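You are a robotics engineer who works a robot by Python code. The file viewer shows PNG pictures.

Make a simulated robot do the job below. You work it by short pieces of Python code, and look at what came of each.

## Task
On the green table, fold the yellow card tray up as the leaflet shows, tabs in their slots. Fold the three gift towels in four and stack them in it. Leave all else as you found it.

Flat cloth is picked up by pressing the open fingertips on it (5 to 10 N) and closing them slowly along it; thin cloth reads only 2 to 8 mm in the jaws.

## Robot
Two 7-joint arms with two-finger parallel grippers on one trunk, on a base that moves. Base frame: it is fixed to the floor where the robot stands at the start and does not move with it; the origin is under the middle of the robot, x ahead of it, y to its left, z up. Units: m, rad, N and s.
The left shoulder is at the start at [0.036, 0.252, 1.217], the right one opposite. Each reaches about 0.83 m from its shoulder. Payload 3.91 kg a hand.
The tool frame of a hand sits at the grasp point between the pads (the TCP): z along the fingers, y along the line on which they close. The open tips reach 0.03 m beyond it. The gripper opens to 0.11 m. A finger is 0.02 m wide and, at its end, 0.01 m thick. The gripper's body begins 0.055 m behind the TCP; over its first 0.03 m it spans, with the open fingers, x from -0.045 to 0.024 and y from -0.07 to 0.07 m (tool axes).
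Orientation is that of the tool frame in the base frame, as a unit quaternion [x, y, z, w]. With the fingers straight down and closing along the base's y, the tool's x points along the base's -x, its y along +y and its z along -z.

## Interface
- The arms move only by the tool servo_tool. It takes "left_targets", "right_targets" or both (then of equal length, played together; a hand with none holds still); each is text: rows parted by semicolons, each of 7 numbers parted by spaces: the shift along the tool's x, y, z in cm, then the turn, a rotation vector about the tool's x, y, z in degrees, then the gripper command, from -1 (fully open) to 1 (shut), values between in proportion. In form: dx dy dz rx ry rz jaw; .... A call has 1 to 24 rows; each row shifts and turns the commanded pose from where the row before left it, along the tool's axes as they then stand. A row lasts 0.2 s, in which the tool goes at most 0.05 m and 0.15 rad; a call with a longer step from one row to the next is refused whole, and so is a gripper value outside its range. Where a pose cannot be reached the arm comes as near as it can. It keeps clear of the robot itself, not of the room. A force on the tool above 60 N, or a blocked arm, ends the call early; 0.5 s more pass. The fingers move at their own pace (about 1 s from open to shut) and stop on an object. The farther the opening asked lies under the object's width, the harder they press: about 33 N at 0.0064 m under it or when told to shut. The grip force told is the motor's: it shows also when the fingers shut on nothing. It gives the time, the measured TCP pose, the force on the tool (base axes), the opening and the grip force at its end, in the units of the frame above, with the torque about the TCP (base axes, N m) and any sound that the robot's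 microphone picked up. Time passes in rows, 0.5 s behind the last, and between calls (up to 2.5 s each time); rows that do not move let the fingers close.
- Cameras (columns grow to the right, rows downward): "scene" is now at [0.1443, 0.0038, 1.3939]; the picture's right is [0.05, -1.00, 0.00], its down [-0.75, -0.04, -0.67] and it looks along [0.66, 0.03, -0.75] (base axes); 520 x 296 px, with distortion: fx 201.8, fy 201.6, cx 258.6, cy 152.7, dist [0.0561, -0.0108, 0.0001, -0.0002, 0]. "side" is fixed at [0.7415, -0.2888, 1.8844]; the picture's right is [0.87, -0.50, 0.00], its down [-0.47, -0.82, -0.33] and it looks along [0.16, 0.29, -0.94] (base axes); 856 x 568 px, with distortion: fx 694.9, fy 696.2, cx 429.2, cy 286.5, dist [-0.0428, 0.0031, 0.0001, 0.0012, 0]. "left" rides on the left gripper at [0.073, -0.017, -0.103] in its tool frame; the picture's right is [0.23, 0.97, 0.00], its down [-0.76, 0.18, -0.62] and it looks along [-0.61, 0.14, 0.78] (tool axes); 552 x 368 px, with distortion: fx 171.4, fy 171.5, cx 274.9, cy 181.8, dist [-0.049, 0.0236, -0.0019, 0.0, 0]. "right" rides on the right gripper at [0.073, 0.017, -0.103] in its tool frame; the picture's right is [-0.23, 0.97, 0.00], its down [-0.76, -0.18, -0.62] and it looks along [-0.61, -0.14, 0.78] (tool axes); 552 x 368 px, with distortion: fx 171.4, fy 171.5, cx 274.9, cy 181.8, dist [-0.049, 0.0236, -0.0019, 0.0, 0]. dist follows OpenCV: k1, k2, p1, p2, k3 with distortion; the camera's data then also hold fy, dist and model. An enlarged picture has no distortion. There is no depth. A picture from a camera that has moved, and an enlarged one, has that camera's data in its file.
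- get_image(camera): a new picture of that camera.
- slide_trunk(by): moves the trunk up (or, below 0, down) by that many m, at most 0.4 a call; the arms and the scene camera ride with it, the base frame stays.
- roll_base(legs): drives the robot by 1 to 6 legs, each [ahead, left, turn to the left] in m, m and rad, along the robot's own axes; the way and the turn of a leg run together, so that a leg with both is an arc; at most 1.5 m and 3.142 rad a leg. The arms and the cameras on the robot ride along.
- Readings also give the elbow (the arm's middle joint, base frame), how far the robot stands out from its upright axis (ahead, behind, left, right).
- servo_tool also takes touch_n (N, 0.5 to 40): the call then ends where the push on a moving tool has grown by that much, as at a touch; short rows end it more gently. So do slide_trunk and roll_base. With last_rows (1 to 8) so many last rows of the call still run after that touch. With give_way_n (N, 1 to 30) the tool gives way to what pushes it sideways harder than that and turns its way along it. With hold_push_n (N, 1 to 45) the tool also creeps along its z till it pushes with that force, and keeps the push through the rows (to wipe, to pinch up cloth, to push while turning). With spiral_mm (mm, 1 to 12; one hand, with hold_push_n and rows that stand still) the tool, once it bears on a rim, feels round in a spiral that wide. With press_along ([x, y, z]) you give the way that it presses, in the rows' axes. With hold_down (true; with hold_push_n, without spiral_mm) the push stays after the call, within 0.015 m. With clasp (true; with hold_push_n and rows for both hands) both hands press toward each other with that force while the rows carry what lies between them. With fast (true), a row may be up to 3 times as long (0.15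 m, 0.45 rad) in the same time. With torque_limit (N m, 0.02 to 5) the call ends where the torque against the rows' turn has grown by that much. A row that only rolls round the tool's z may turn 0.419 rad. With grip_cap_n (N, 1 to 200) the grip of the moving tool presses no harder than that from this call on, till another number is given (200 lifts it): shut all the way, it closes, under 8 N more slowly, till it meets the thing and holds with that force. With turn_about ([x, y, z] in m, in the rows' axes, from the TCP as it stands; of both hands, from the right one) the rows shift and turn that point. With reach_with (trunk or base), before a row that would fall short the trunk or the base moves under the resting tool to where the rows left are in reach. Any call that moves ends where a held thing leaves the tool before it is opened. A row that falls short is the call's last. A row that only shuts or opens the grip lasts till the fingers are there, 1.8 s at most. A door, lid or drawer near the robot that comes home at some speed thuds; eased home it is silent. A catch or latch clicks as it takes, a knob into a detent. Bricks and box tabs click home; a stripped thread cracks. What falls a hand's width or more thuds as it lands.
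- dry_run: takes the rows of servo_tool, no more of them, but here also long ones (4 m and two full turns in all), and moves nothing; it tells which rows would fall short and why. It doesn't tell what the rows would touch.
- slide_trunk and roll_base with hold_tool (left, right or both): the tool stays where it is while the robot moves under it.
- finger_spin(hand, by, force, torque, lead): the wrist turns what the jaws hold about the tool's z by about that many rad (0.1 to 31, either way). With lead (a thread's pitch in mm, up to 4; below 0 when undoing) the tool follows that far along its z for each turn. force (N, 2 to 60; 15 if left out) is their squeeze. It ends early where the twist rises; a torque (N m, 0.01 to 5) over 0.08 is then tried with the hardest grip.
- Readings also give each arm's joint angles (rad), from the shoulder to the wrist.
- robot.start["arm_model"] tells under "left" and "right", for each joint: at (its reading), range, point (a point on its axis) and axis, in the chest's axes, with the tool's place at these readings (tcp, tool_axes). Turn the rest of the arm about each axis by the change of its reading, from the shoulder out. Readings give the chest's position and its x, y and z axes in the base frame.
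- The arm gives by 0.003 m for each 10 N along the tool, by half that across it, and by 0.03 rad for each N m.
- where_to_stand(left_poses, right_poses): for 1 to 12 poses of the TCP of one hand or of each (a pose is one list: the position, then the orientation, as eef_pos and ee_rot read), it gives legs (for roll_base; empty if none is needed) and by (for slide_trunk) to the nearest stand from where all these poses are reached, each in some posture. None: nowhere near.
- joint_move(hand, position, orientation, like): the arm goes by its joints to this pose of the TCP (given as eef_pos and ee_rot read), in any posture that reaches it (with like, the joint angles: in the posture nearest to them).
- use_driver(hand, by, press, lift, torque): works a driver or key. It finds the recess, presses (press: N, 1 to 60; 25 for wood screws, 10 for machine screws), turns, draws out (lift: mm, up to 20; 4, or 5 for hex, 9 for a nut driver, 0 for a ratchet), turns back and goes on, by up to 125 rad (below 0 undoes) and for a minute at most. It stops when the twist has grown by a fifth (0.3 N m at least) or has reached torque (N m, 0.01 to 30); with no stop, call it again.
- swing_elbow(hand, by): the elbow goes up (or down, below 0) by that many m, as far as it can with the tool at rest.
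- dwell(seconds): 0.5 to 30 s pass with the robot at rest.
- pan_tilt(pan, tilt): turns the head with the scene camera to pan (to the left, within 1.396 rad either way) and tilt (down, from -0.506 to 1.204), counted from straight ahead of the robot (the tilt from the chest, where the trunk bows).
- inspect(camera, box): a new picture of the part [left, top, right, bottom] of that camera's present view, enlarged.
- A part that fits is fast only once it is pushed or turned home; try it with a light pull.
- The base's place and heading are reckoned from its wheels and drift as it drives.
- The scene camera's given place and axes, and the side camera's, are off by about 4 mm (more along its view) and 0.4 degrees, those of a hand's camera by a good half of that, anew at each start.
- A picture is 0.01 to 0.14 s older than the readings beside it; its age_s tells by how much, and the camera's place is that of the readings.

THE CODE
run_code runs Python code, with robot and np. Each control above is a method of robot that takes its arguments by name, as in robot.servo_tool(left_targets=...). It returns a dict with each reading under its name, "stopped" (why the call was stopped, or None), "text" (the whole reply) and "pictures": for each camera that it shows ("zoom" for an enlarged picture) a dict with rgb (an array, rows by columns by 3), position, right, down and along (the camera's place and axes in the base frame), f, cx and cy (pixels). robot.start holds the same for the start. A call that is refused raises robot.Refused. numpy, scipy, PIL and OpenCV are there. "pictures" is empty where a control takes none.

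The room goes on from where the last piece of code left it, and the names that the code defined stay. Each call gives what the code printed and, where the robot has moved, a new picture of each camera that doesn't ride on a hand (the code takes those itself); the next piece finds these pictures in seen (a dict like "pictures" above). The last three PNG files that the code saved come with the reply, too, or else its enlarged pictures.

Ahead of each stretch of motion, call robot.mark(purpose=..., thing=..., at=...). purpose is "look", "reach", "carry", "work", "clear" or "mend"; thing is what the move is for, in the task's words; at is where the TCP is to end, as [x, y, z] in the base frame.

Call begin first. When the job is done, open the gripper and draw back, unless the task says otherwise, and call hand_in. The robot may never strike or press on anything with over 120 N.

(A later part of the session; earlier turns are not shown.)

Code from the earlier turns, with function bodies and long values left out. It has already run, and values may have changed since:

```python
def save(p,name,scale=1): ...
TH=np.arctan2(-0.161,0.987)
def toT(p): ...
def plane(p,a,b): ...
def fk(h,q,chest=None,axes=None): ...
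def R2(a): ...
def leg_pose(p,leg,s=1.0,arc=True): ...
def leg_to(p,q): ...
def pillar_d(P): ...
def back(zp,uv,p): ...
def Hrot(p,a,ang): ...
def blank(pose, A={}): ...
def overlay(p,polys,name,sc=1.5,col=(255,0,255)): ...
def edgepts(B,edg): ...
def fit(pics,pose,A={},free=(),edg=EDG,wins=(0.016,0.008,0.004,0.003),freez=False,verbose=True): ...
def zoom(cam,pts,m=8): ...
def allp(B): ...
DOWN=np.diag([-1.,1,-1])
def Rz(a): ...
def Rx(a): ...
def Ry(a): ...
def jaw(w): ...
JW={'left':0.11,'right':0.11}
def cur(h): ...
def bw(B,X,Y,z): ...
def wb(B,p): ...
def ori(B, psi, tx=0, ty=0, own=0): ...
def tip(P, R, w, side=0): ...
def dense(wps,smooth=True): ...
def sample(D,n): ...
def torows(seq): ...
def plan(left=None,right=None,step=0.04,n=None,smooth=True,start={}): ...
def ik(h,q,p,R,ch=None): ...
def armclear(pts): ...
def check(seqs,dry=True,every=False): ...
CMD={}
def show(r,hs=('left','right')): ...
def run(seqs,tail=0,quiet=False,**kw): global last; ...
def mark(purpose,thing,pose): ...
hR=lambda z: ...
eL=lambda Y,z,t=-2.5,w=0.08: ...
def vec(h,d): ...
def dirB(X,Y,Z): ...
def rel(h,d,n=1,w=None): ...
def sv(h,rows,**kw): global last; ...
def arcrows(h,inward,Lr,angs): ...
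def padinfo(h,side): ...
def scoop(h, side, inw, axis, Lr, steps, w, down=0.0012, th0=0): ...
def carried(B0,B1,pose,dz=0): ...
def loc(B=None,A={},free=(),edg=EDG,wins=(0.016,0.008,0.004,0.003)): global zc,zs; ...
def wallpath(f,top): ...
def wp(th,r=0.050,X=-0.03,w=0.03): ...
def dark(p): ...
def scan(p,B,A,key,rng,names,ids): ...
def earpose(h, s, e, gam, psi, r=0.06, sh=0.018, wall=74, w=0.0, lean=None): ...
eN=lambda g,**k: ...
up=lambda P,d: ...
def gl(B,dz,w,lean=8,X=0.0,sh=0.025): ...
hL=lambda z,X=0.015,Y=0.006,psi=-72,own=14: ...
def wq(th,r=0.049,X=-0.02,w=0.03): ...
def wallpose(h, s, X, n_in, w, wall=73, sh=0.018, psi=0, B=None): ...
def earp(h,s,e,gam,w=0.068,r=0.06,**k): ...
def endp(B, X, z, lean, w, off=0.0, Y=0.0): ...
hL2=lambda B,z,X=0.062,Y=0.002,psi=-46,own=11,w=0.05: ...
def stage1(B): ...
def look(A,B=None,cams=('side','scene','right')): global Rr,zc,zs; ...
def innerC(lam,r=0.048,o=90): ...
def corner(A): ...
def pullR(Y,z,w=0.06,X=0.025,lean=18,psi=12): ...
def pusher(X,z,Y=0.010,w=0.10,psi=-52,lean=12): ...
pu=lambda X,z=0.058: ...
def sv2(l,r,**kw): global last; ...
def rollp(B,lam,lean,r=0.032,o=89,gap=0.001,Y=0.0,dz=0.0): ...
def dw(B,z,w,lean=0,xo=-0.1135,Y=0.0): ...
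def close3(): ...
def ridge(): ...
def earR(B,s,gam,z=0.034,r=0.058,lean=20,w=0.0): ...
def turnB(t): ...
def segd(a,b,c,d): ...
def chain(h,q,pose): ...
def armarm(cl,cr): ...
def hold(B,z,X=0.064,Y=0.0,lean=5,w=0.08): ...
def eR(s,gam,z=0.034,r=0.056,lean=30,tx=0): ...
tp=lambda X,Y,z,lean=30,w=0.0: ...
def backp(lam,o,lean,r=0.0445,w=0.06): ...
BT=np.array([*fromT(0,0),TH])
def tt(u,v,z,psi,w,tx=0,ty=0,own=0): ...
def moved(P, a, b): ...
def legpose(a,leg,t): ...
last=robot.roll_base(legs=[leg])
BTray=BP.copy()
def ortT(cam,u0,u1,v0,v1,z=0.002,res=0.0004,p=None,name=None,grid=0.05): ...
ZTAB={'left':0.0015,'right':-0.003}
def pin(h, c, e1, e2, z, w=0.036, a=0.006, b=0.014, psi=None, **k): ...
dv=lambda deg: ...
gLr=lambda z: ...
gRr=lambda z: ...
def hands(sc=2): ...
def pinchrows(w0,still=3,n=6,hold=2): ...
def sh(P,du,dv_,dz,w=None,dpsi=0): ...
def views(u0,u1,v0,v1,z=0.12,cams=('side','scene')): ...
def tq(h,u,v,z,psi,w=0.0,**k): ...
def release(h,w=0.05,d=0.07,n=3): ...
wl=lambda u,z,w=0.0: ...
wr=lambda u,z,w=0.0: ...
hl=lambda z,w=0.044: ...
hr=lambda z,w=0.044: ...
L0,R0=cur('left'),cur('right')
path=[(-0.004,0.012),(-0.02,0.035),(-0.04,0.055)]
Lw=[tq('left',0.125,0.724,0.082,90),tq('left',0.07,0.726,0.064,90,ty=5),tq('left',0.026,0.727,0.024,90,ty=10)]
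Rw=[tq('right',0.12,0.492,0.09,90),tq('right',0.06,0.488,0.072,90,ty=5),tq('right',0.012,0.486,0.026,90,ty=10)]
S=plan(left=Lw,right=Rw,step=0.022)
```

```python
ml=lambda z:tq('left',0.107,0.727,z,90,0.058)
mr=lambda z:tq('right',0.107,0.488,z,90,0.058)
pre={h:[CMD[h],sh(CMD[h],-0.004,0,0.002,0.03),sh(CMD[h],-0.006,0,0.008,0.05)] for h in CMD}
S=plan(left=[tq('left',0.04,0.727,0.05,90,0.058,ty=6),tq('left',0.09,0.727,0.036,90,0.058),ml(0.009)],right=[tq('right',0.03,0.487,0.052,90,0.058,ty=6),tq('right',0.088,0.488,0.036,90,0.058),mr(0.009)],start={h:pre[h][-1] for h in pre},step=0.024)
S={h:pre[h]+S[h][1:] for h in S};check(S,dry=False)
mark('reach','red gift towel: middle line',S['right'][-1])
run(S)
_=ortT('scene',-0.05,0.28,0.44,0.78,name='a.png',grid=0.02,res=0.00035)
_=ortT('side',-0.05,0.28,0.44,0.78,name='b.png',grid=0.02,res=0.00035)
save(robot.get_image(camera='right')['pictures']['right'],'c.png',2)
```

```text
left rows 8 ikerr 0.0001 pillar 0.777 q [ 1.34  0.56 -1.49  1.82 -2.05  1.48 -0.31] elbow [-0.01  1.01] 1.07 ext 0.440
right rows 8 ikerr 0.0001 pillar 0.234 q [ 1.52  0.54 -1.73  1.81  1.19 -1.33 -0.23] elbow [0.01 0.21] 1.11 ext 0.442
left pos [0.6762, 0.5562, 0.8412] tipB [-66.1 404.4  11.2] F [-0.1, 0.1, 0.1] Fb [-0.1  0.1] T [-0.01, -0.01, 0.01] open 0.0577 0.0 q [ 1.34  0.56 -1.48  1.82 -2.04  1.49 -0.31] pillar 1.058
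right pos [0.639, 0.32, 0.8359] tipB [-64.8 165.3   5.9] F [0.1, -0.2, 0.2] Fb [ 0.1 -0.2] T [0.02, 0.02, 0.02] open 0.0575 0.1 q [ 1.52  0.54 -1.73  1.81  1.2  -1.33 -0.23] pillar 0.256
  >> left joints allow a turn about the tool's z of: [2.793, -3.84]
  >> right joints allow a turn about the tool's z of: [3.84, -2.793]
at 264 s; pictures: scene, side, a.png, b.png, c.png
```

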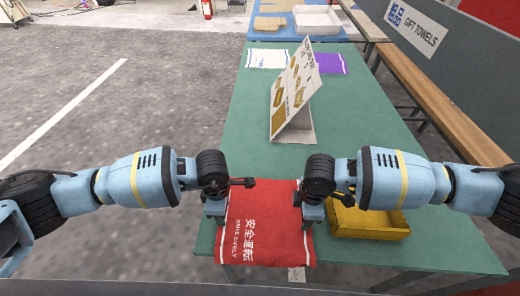

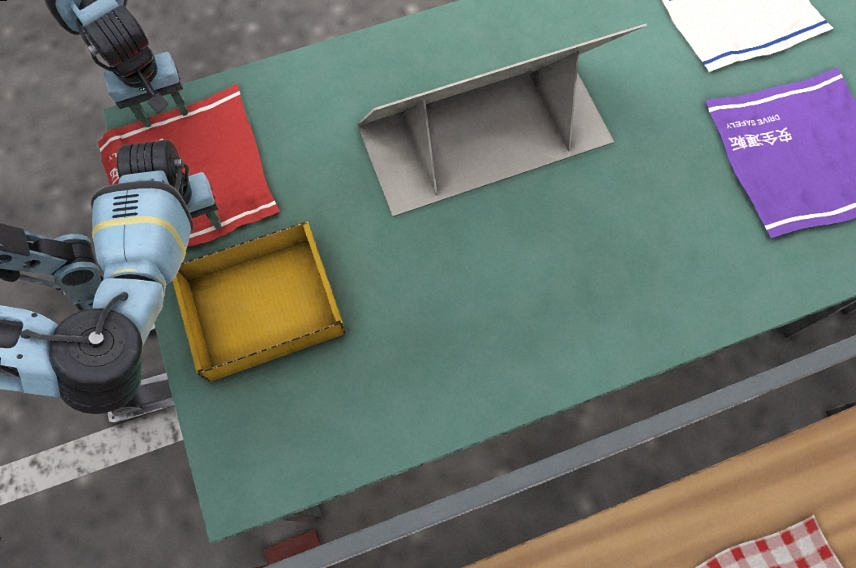

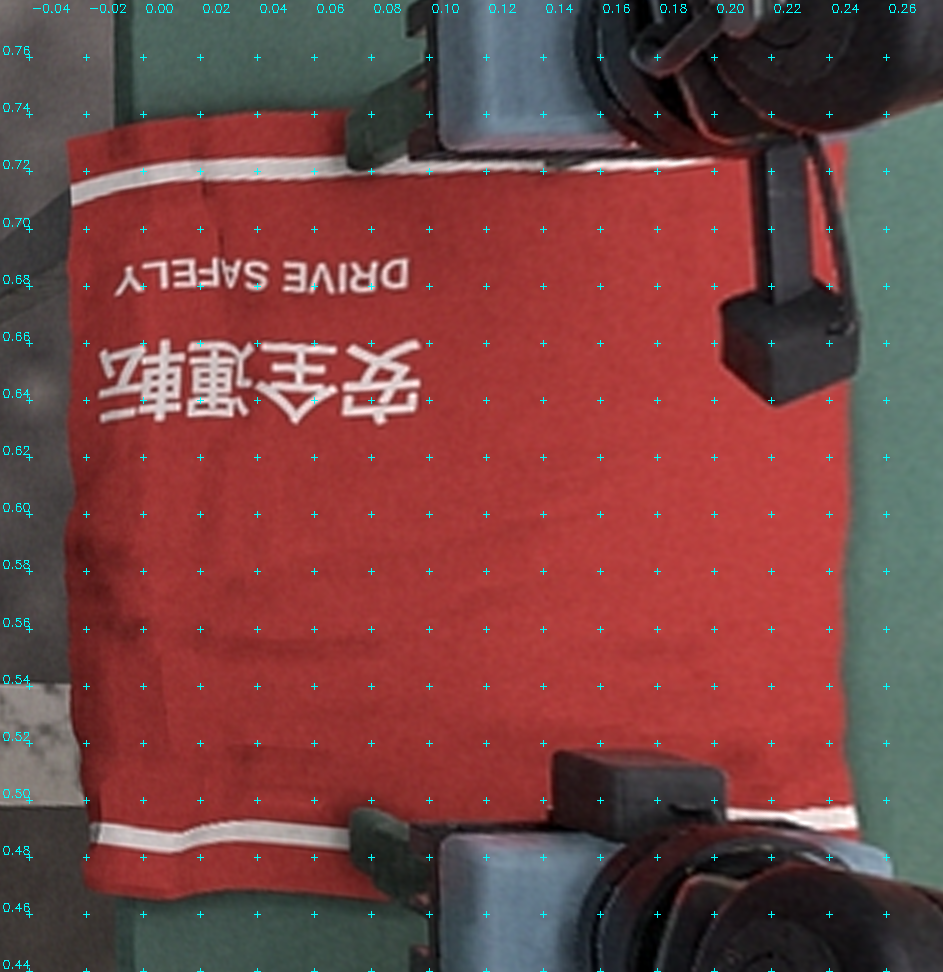

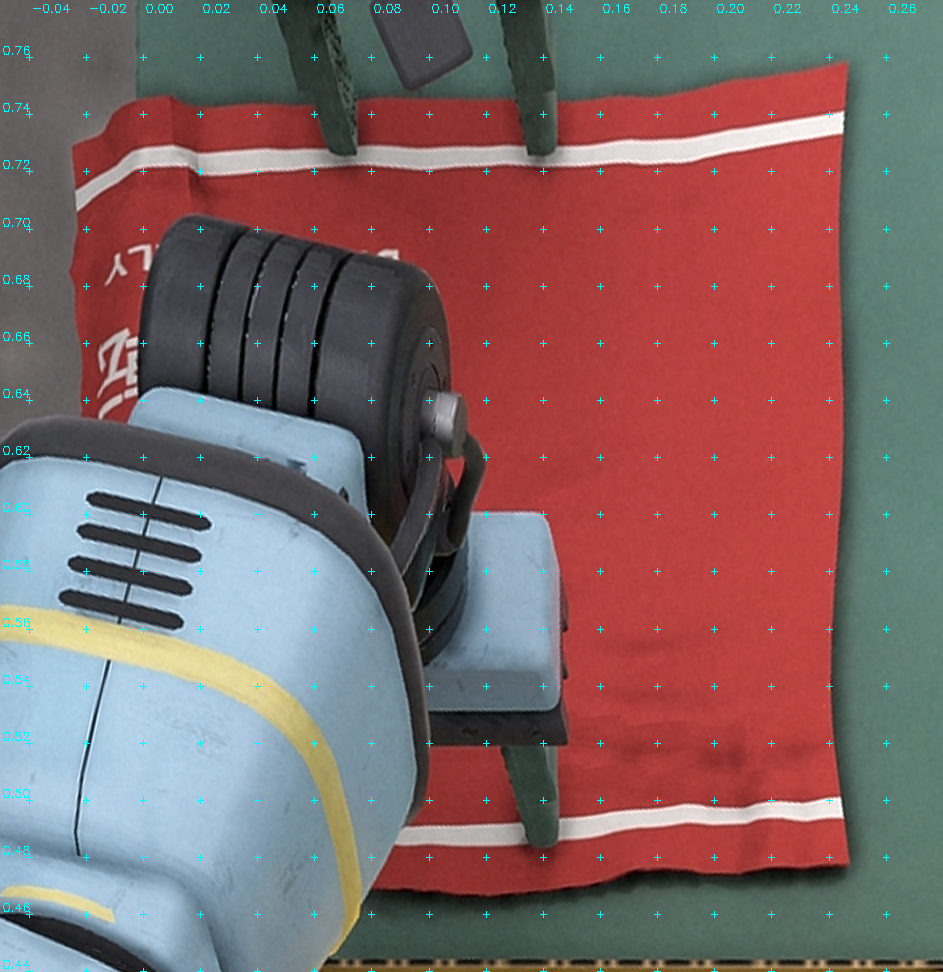

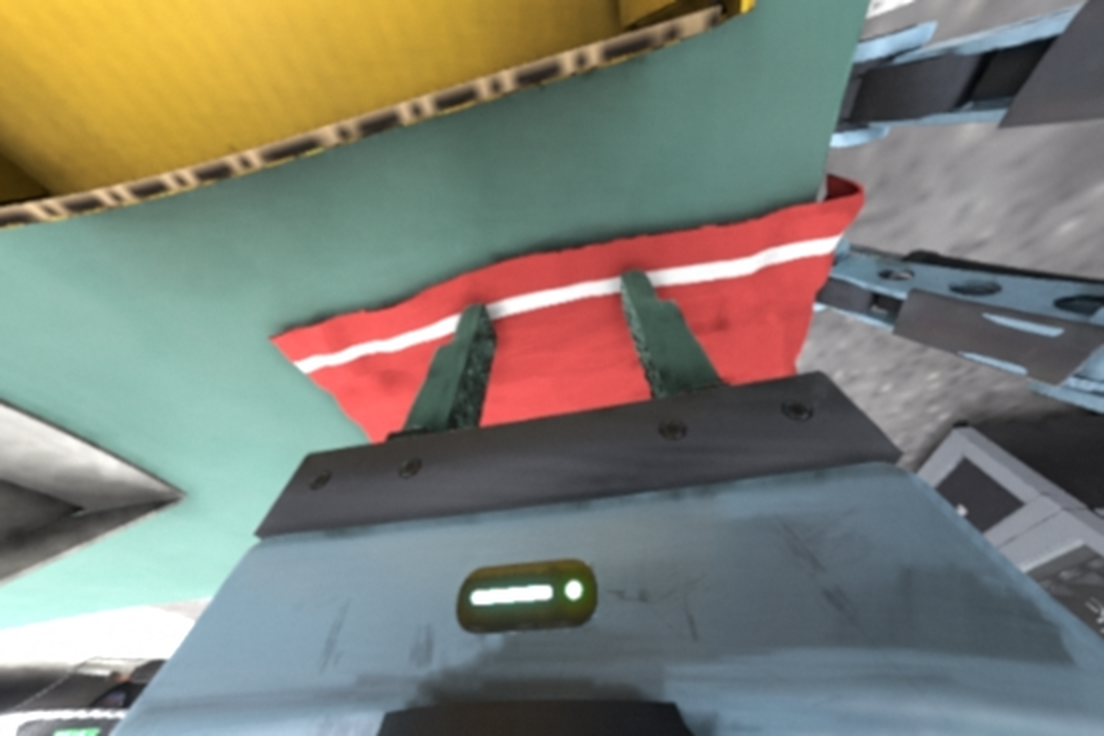

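```python
rows=pinchrows(0.058,4,8,3)
mark('reach','red gift towel: pinch the middle line',mr(0.001))
r=sv2(rows,rows,hold_push_n=7);JW['left']=JW['right']=0.0
_=ortT('scene',-0.05,0.28,0.44,0.78,name='a.png',grid=0.02,res=0.00035)
for h,n in(('left','b.png'),('right','c.png')): save(robot.inspect(camera=h,box=[160,60,400,220])['pictures']['zoom'],n,2)
```

```text
left pos [0.6765, 0.5558, 0.8326] tipB [-65.7 404.1   2.6] F [-0.5, 0.1, 6.6] Fb [-0.5  0. ] T [-0.08, 0.07, 0.01] open 0.0028 9.6 q [ 1.33  0.56 -1.49  1.8  -2.06  1.48 -0.32] pillar 1.055
right pos [0.639, 0.32, 0.8279] tipB [-64.7 165.3  -2.1] F [-0.5, -0.4, 6.7] Fb [-0.4 -0.5] T [-0.06, 0.02, 0.01] open 0.0031 4.3 q [ 1.51  0.54 -1.73  1.79  1.18 -1.32 -0.23] pillar 0.257
  >> left_mean force: [-0.37, 0.3, 6.39]
  >> right_mean force: [-0.01, 0.17, 6.37]
  >> left joints allow a turn about the tool's z of: [2.793, -3.84]
  >> right joints allow a turn about the tool's z of: [4.014, -2.793]
at 273 s; pictures: scene, side, a.png, b.png, c.png
```

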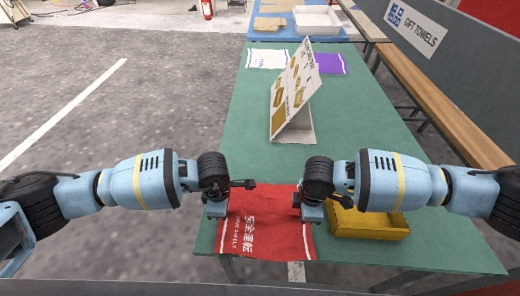

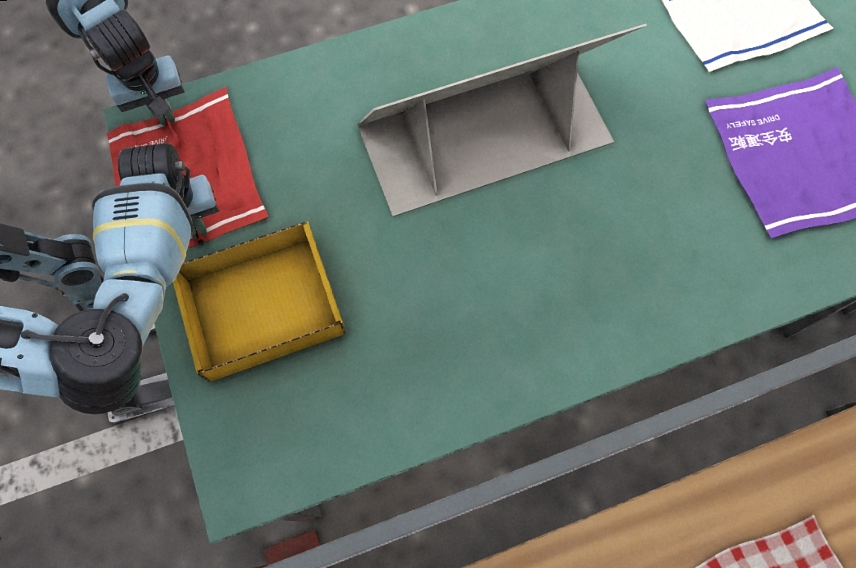

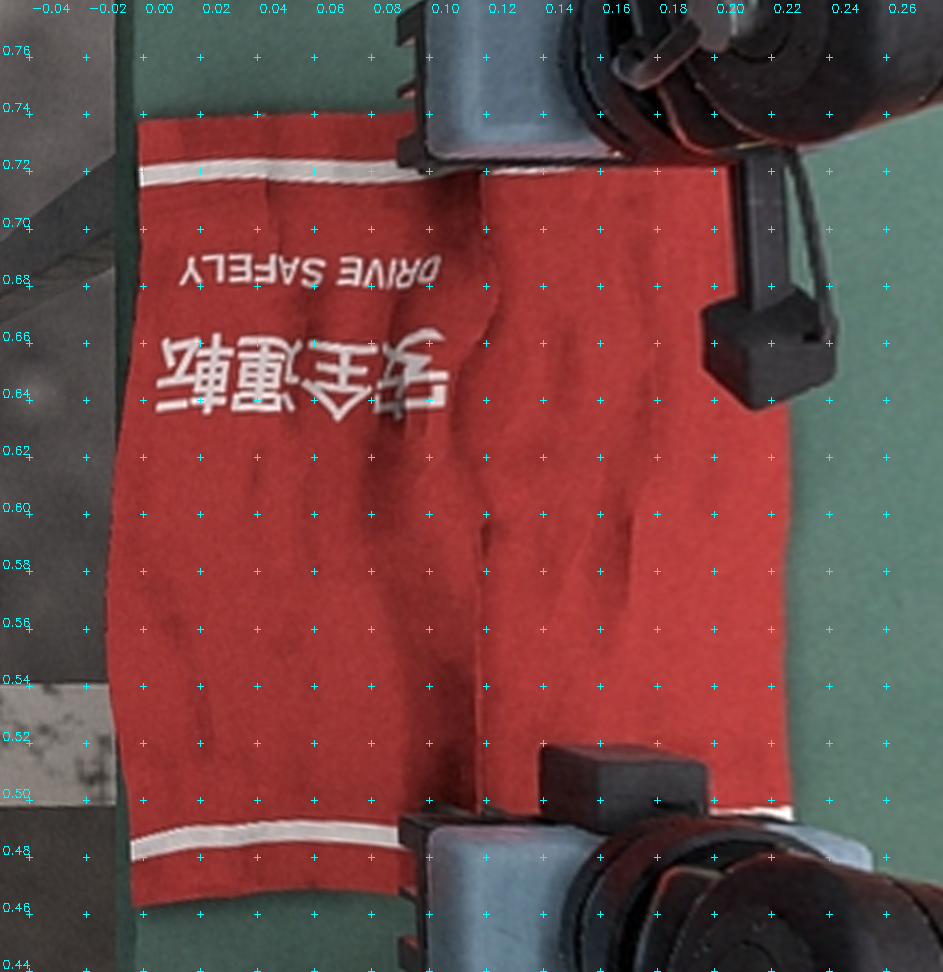

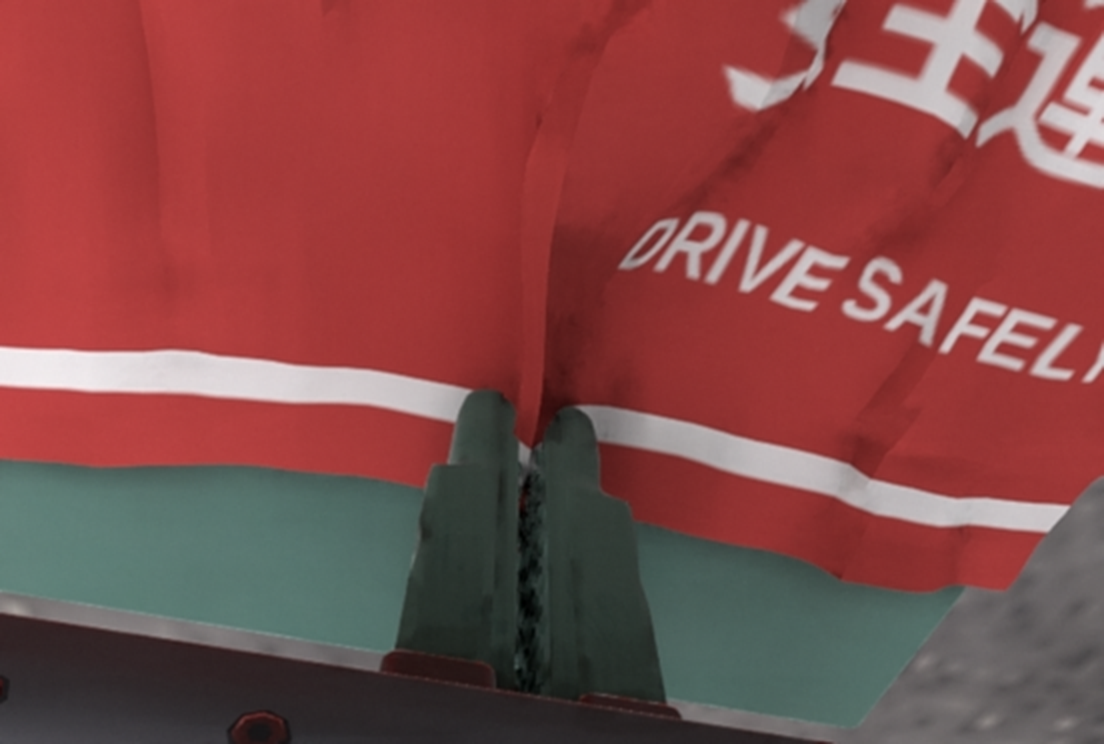

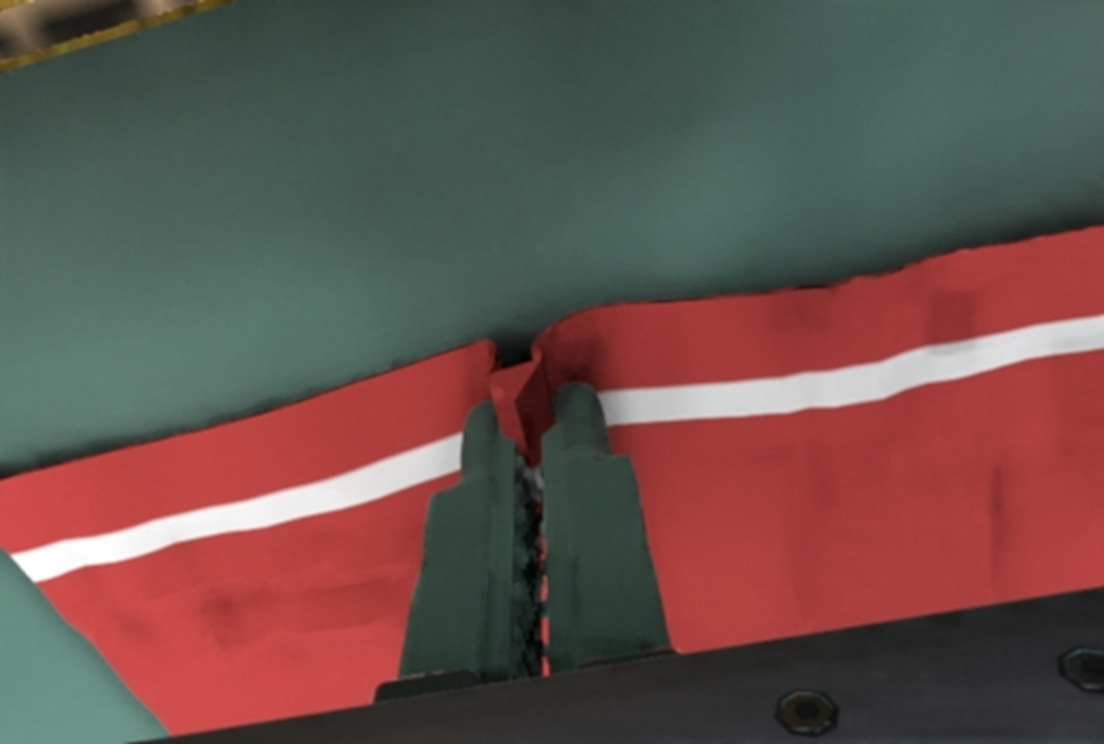

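```python
L0,R0=cur('left'),cur('right')
path=[(-0.002,0.02),(-0.014,0.09),(-0.024,0.138)]
S=plan(left=[sh(L0,a,0.001,b) for a,b in path],right=[sh(R0,a,-0.001,b) for a,b in path],start={'left':sh(L0,0,0,-0.002),'right':sh(R0,0,0,-0.002)},step=0.018);check(S,dry=False)
mark('work','red gift towel: first fold, lift by the middle line',S['right'][-1])
run(S)
views(0.02,0.16,0.45,0.77,z=0.15,cams=('side','scene','right'))
```

```text
left rows 8 ikerr 0.0000 pillar 0.780 q [ 1.51  0.61 -1.35  2.06 -1.82  1.72 -0.17] elbow [0.   1.02] 1.12 ext 0.381
right rows 8 ikerr 0.0000 pillar 0.235 q [ 1.71  0.61 -1.59  2.06  1.41 -1.54 -0.12] elbow [0.02 0.19] 1.17 ext 0.382
left pos [0.6531, 0.5609, 0.969] tipB [-89.6 405.4 139. ] F [-0.2, -0.1, -0.2] Fb [-0.2 -0.1] T [-0.01, -0.03, 0.01] open 0.0028 9.1 q [ 1.51  0.61 -1.35  2.06 -1.82  1.72 -0.17] pillar 1.071
right pos [0.6151, 0.3219, 0.9649] tipB [-88.6 163.4 134.9] F [0.3, 0.3, 0.0] Fb [0.2 0.3] T [-0.03, 0.05, 0.01] open 0.003 4.1 q [ 1.71  0.62 -1.59  2.06  1.41 -1.53 -0.12] pillar 0.234
  >> left joints allow a turn about the tool's z of: [2.793, -3.142]
  >> right joints allow a turn about the tool's z of: [3.142, -2.793]
at 276 s; pictures: scene, side, a.png, b.png, c.png
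```

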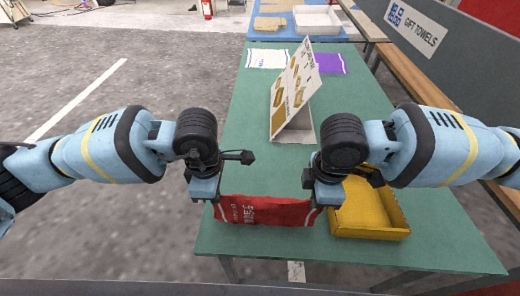

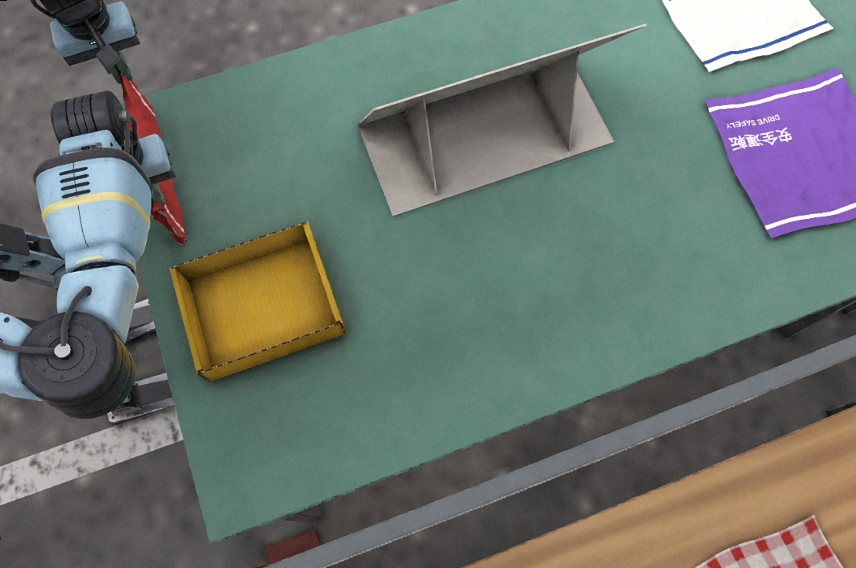

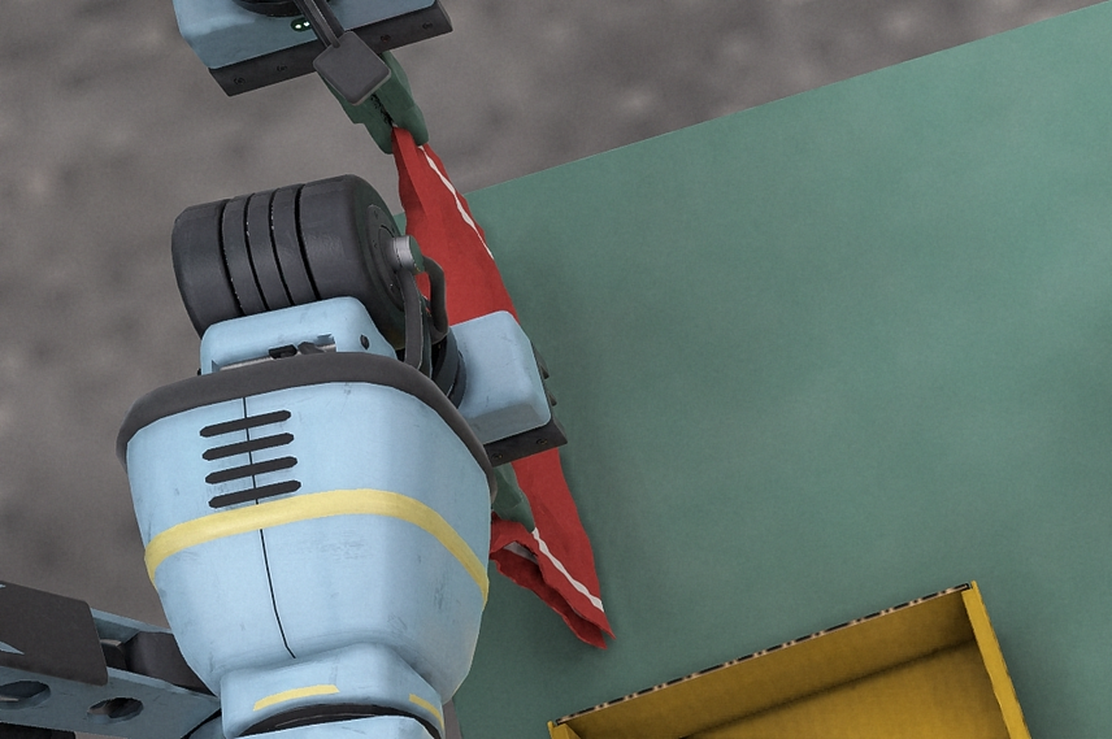

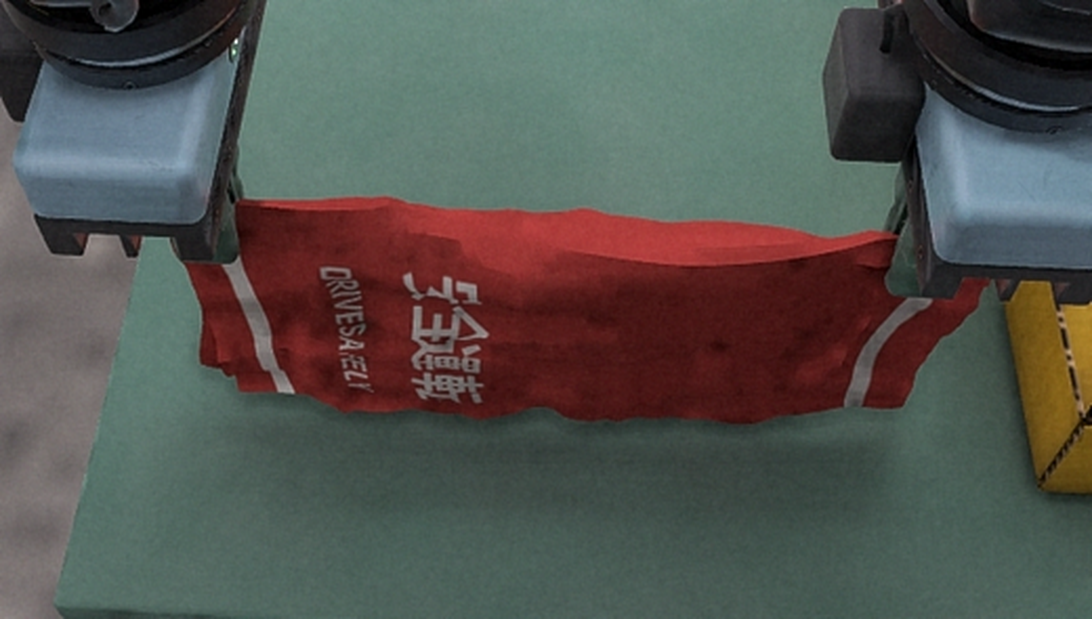

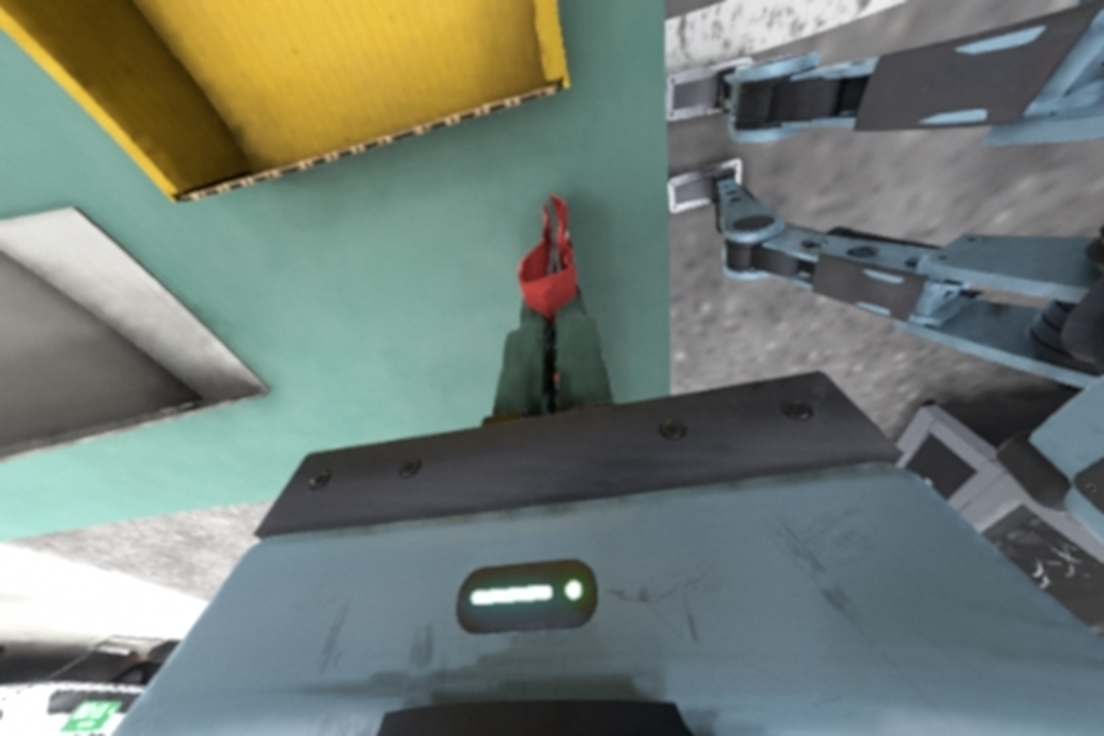

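```python
prof=[(0.108,0.125,1),(0.14,0.104,4),(0.178,0.068,9),(0.21,0.036,13),(0.228,0.018,16)]
S=plan(left=[tq('left',u,0.7305,z,90,ty=l) for u,z,l in prof],right=[tq('right',u,0.4895,z,90,ty=l) for u,z,l in prof],step=0.018);check(S)
mark('work','red gift towel: first fold, lay it down',S['right'][-1])
run(S)
views(0.08,0.28,0.45,0.77,z=0.03,cams=('scene','left','right'))
```

```text
left rows 11 ikerr 0.0001 pillar 0.784 q [ 1.47  0.21 -1.4   0.91 -1.75  1.62 -0.9 ] elbow [0.04 0.9 ] 1.09 ext 0.602
right rows 11 ikerr 0.0001 pillar 0.240 q [ 1.55  0.2  -1.61  0.89  1.57 -1.52 -0.88] elbow [0.05 0.32] 1.11 ext 0.604
every row is in reach
left pos [0.8044, 0.5387, 0.8487] tipB [ 55.  407.5  19.9] F [0.2, 0.6, 0.1] Fb [0.1 0.6] T [-0.1, 0.03, 0.04] open 0.0028 9.5 q [ 1.47  0.22 -1.4   0.91 -1.75  1.61 -0.9 ] pillar 0.949
right pos [0.7655, 0.302, 0.8435] tipB [ 54.7 167.9  14.7] F [0.2, 0.0, 0.4] Fb [0.2 0. ] T [0.0, 0.01, 0.01] open 0.003 4.0 q [ 1.55  0.19 -1.6   0.88  1.57 -1.52 -0.89] pillar 0.370
  >> left joints allow a turn about the tool's z of: [2.094, -3.84]
  >> right joints allow a turn about the tool's z of: [3.84, -2.094]
at 279 s; pictures: scene, side, a.png, b.png, c.png
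```

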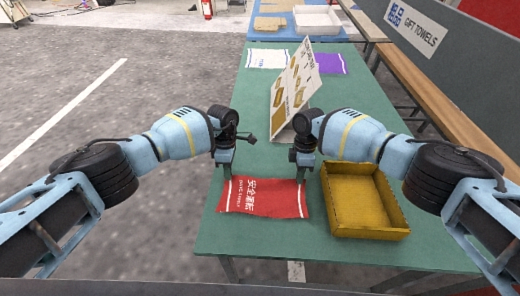

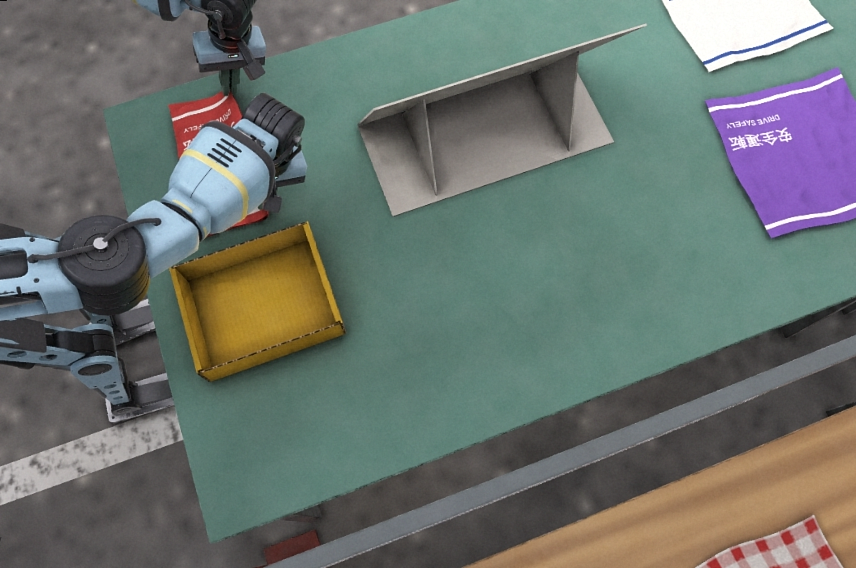

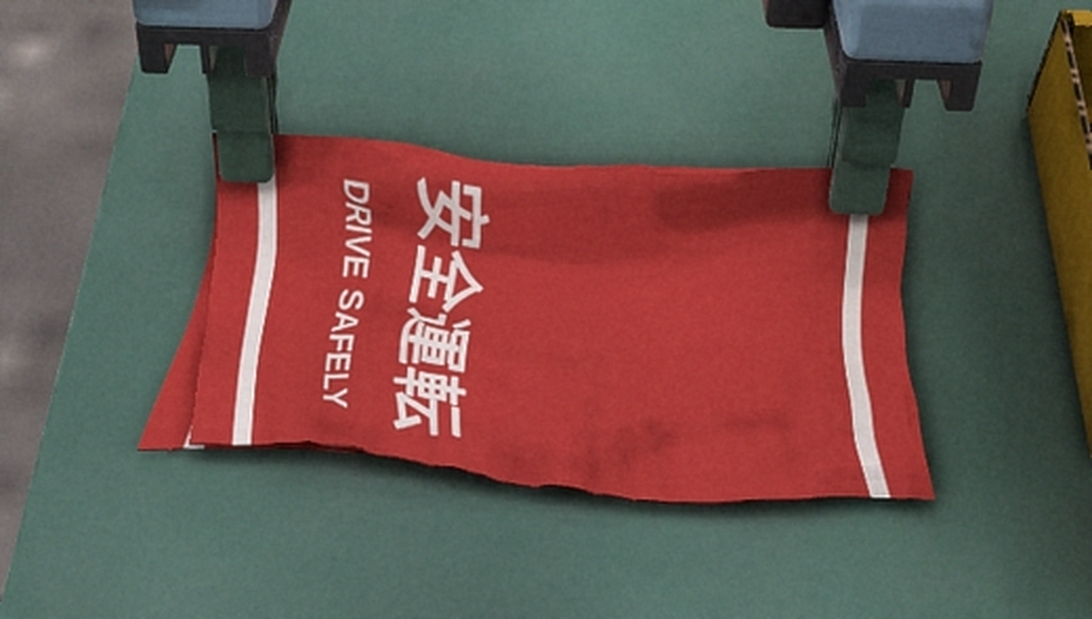

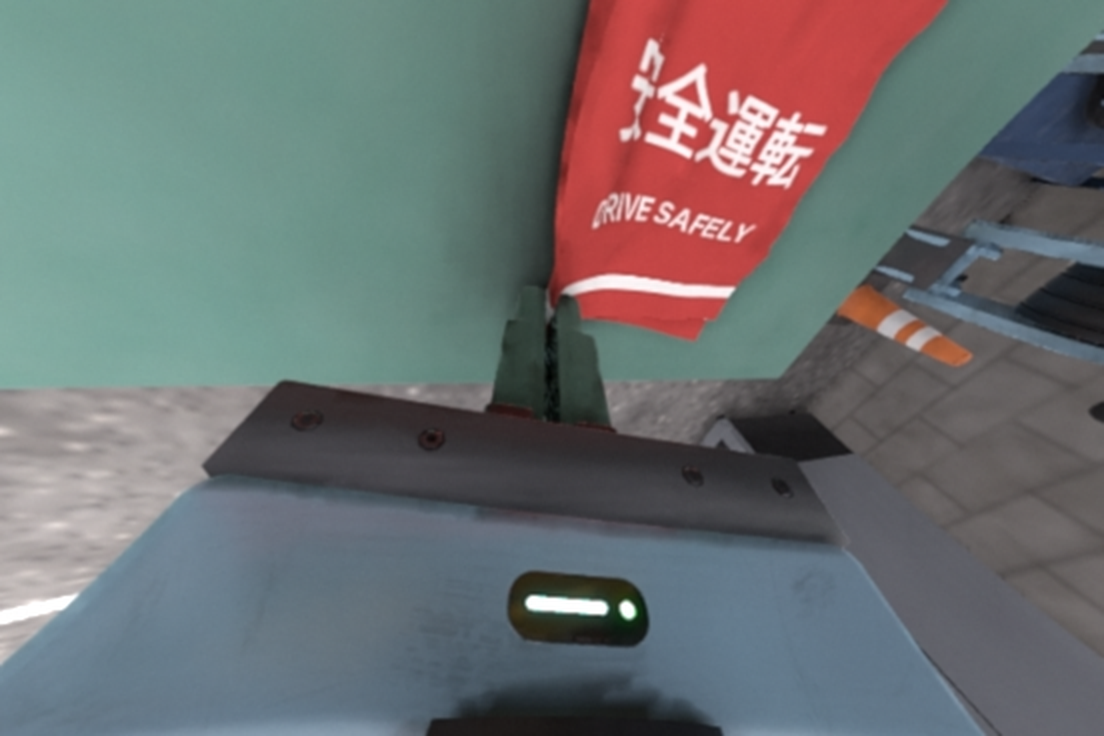

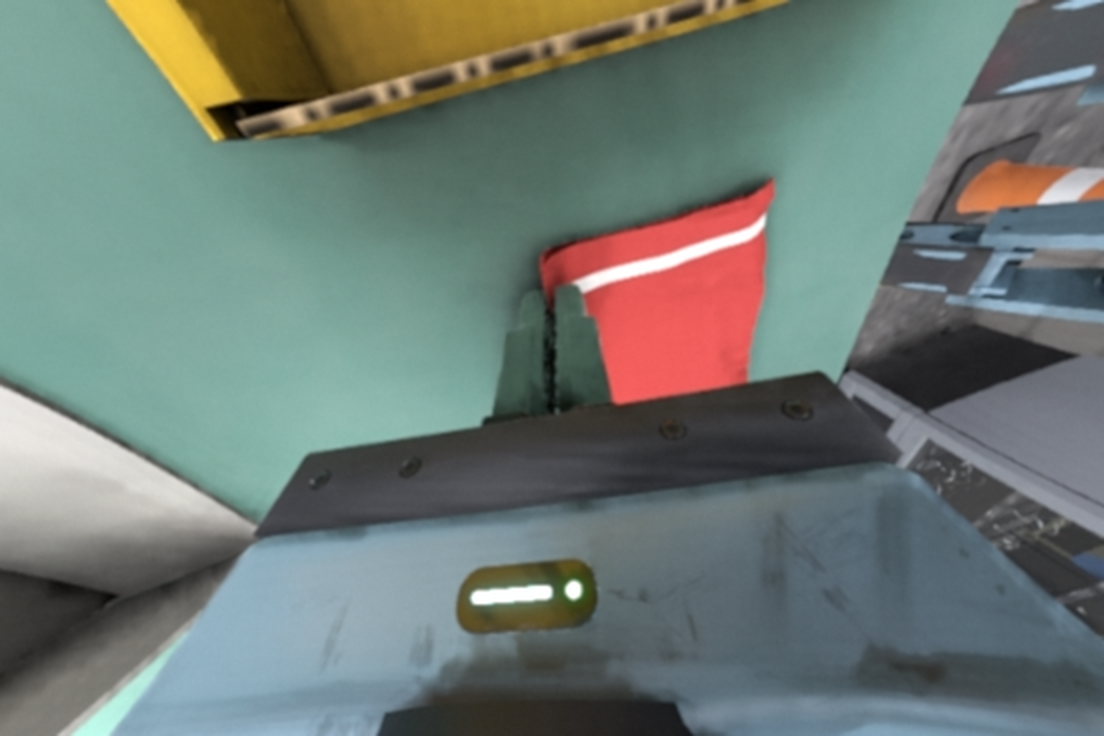

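```python
_=ortT('scene',0.06,0.30,0.44,0.78,z=0.004,name='a.png',grid=0.02,res=0.00035)
print('tray',toT(BTray))
def pair(c,z,ang,d,w,lean=(10,10),fw=0):
    # two hands on one spine. ang: heading (table frame) from the right hand to the left; lean: outward lean of left,right; fw: lean of both tops along ang-90
    out={};e=dv(ang);F=Rz(np.degrees(TH)+ang-90)
    for h,s,l in(('left',1,lean[0]),('right',-1,lean[1])):
        q=np.array(c)+s*e*d/2;R=F@Ry(fw)@Rx(-s*l)@Rz(90+90*(s+1))@DOWN
        out[h]=tip(bw(BT,q[0],q[1],z+ZTAB[h]+0.01*np.sin(np.radians(abs(l)))),R,w)
    return out
def chk2(Ps,q0=None):
    q={h:np.array(last[h+'_joint angles']) if q0 is None else q0[h] for h in('left','right')}
    for P in Ps:
        c={};e={}
        for h in q: q[h],e[h],c[h]=chain(h,q[h],P[h])
        print('err %.4f %.4f'%(e['left'],e['right']),'ext %.3f %.3f'%tuple(np.linalg.norm(c[h][2]-c[h][0]) for h in c),'armarm %.3f'%armarm(c['left'],c['right']),'pillar %.3f'%min(pillar_d(x) for x in np.linspace(c['right'][1],c['right'][2],6)),q['left'].round(2),q['right'].round(2))
    return q
Ps=[{'left':tq('left',0.23,0.68,0.07,135,0.05),'right':tq('right',0.17,0.54,0.07,45,0.05)},pair((0.178,0.608),0.0,0,0.10,0.058,(8,14)),pair((0.178,0.608),0.14,0,0.10,0,(8,14)),pair((0.19,0.52),0.18,30,0.10,0,(12,12),-8),pair((0.21,0.42),0.2,65,0.10,0,(16,10),-18),pair((0.235,0.323),0.14,90,0.10,0,(20,8),-25),pair((0.135,0.323),0.02,90,0.10,0,(20,8),-22)]
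_=chk2(Ps)
```

```text
tray [0.173 0.323]
err 0.0001 0.0000 ext 0.545 0.494 armarm 0.152 pillar 0.315 [ 1.51  0.28 -1.4   1.31 -1.91  1.55  0.21] [ 1.64  0.36 -1.66  1.58  1.36 -1.41  0.46]
err 0.0001 0.0001 ext 0.616 0.474 armarm 0.127 pillar 0.363 [ 1.43 -0.06 -1.36  0.77 -1.94  1.51  0.8 ] [ 1.51  0.21 -1.78  1.67  0.93 -1.34  1.61]
err 0.0001 0.0000 ext 0.587 0.433 armarm 0.136 pillar 0.353 [ 1.6   0.03 -1.26  1.03 -1.84  1.76  0.95] [ 1.72  0.25 -1.61  1.85  1.17 -1.55  1.62]
err 0.0000 0.0000 ext 0.590 0.389 armarm 0.142 pillar 0.246 [ 1.6  -0.03 -1.13  1.   -1.82  1.67  1.47] [ 1.85  0.58 -1.63  2.03  1.28 -1.5   0.93]
err 0.0000 0.0000 ext 0.560 0.381 armarm 0.145 pillar 0.152 [ 1.56 -0.07 -1.13  1.21 -2.02  1.45  2.23] [ 1.93  0.93 -1.68  2.06  1.25 -1.33  0.02]
err 0.0001 0.0000 ext 0.590 0.433 armarm 0.148 pillar 0.115 [ 1.47 -0.31 -1.27  1.   -2.39  1.22  2.74] [ 1.82  1.13 -1.75  1.85  1.27 -0.95 -0.78]
err 0.0000 0.0000 ext 0.560 0.392 armarm 0.148 pillar 0.116 [ 1.21 -0.24 -1.45  1.21 -2.58  1.19  2.97] [ 1.59  1.23 -1.89  2.02  0.9  -0.77 -0.52]
at 279 s; pictures: a.png
```

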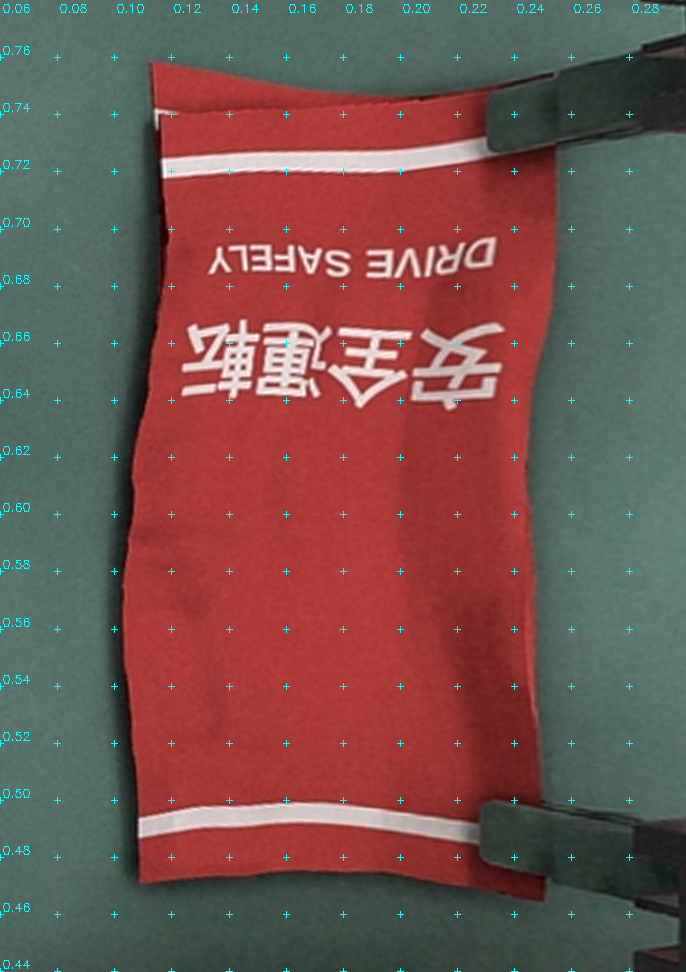

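```python
P1=pair((0.176,0.609),0.045,0,0.10,0.058,(8,15))
pre={h:[CMD[h],sh(CMD[h],0.001,0,0.001,0.025),sh(CMD[h],0.003,0,0.004,0.04),sh(CMD[h],0.009,0,0.022,0.045)] for h in CMD}
S=plan(left=[tq('left',0.24,0.715,0.065,110,0.055,ty=12),tq('left',0.235,0.665,0.065,150,0.058,ty=9),P1['left']],right=[tq('right',0.215,0.505,0.065,72,0.055,ty=6),tq('right',0.16,0.555,0.065,32,0.058,ty=-8),P1['right']],start={h:pre[h][-1] for h in pre},step=0.038)
S={h:pre[h]+S[h][1:] for h in S};check(S)
_=chk2([{h:S[h][i] for h in S} for i in range(4,len(S['left']),2)])
```

```text
left rows 18 ikerr 0.0002 pillar 0.705 q [ 1.48 -0.   -1.34  0.91 -1.91  1.6   0.88] elbow [0.04 0.83] 1.1 ext 0.601
right rows 18 ikerr 0.0000 pillar 0.305 q [ 1.47  0.24 -1.62  1.77  0.9  -1.5   1.57] elbow [0.04 0.3 ] 1.09 ext 0.453
every row is in reach
err 0.0000 0.0001 ext 0.599 0.586 armarm 0.234 pillar 0.349 [ 1.52  0.22 -1.38  0.93 -1.74  1.65 -0.77] [ 1.6   0.26 -1.59  1.03  1.55 -1.52 -0.69]
err 0.0000 0.0000 ext 0.590 0.550 armarm 0.216 pillar 0.323 [ 1.53  0.23 -1.37  1.   -1.76  1.65 -0.51] [ 1.62  0.34 -1.6   1.28  1.48 -1.46 -0.33]
err 0.0000 0.0001 ext 0.589 0.522 armarm 0.198 pillar 0.310 [ 1.53  0.21 -1.36  1.01 -1.78  1.64 -0.28] [ 1.62  0.38 -1.62  1.44  1.4  -1.41  0.01]
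err 0.0000 0.0001 ext 0.588 0.495 armarm 0.179 pillar 0.305 [ 1.52  0.19 -1.36  1.02 -1.8   1.64 -0.04] [ 1.61  0.39 -1.63  1.57  1.31 -1.39  0.35]
err 0.0000 0.0001 ext 0.587 0.474 armarm 0.160 pillar 0.309 [ 1.52  0.16 -1.35  1.02 -1.82  1.63  0.2 ] [ 1.6   0.38 -1.65  1.67  1.2  -1.39  0.69]
err 0.0000 0.0000 ext 0.589 0.460 armarm 0.145 pillar 0.319 [ 1.51  0.12 -1.35  1.01 -1.85  1.63  0.43] [ 1.58  0.35 -1.65  1.74  1.11 -1.42  1.01]
err 0.0000 0.0000 ext 0.594 0.453 armarm 0.137 pillar 0.334 [ 1.5   0.07 -1.34  0.97 -1.87  1.62  0.66] [ 1.54  0.3  -1.64  1.77  1.02 -1.45  1.3 ]
err 0.0000 0.0000 ext 0.601 0.453 armarm 0.135 pillar 0.354 [ 1.48 -0.   -1.34  0.91 -1.9   1.6   0.88] [ 1.49  0.24 -1.64  1.77  0.92 -1.49  1.58]
at 279 s; pictures: scene, side
```

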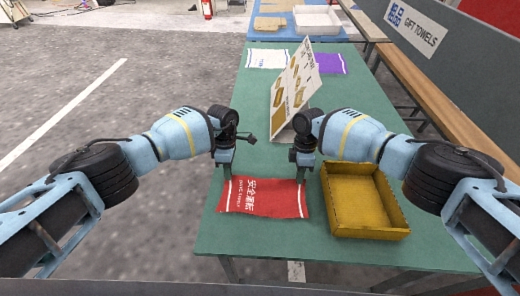

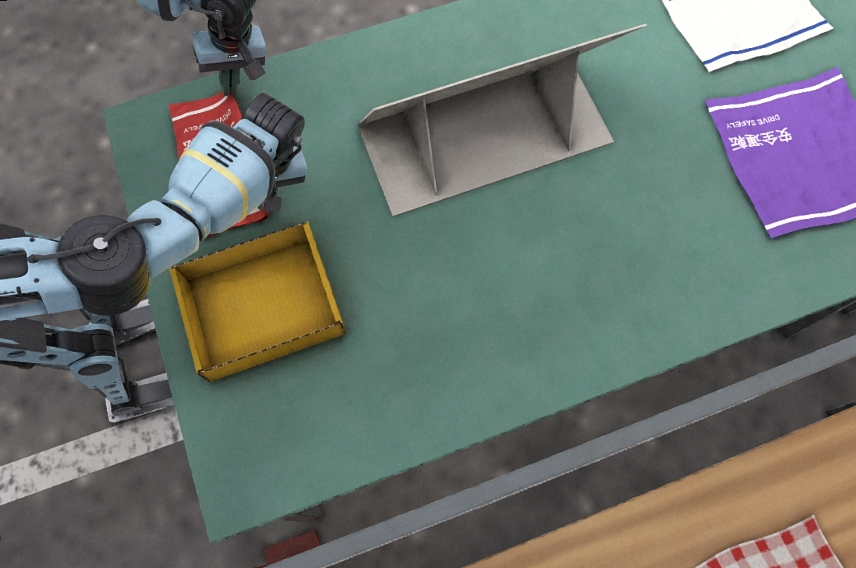

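```python
mark('reach','red gift towel: middle line for the second fold',S['right'][-1])
run(S)
_=ortT('scene',0.06,0.30,0.44,0.78,z=0.004,name='a.png',grid=0.02,res=0.00035)
pl=robot.get_image(camera='left')['pictures']['left'];pr=robot.get_image(camera='right')['pictures']['right']
a=ortT('left',0.06,0.30,0.44,0.78,z=0.004,name='b.png',grid=0.02,res=0.00035,p=pl)
b=ortT('right',0.06,0.30,0.44,0.78,z=0.004,name='c.png',grid=0.02,res=0.00035,p=pr)
```

```text
left pos [0.779, 0.42, 0.8785] tipB [ 53.3 286.4  48.8] F [0.3, 0.2, 0.0] Fb [0.3 0.2] T [-0.04, 0.05, 0.01] open 0.0572 0.0 q [ 1.48  0.   -1.35  0.92 -1.89  1.59  0.89] pillar 0.878
right pos [0.6665, 0.4387, 0.873] tipB [-48.9 286.7  44. ] F [-0.2, -0.4, 0.1] Fb [-0.1 -0.4] T [0.05, -0.02, 0.03] open 0.0568 0.1 q [ 1.46  0.24 -1.62  1.76  0.9  -1.51  1.57] pillar 0.355
  >> left joints allow a turn about the tool's z of: [3.84, -2.094]
  >> right joints allow a turn about the tool's z of: [2.269, -4.887]
at 283 s; pictures: scene, side, a.png, b.png, c.png
```

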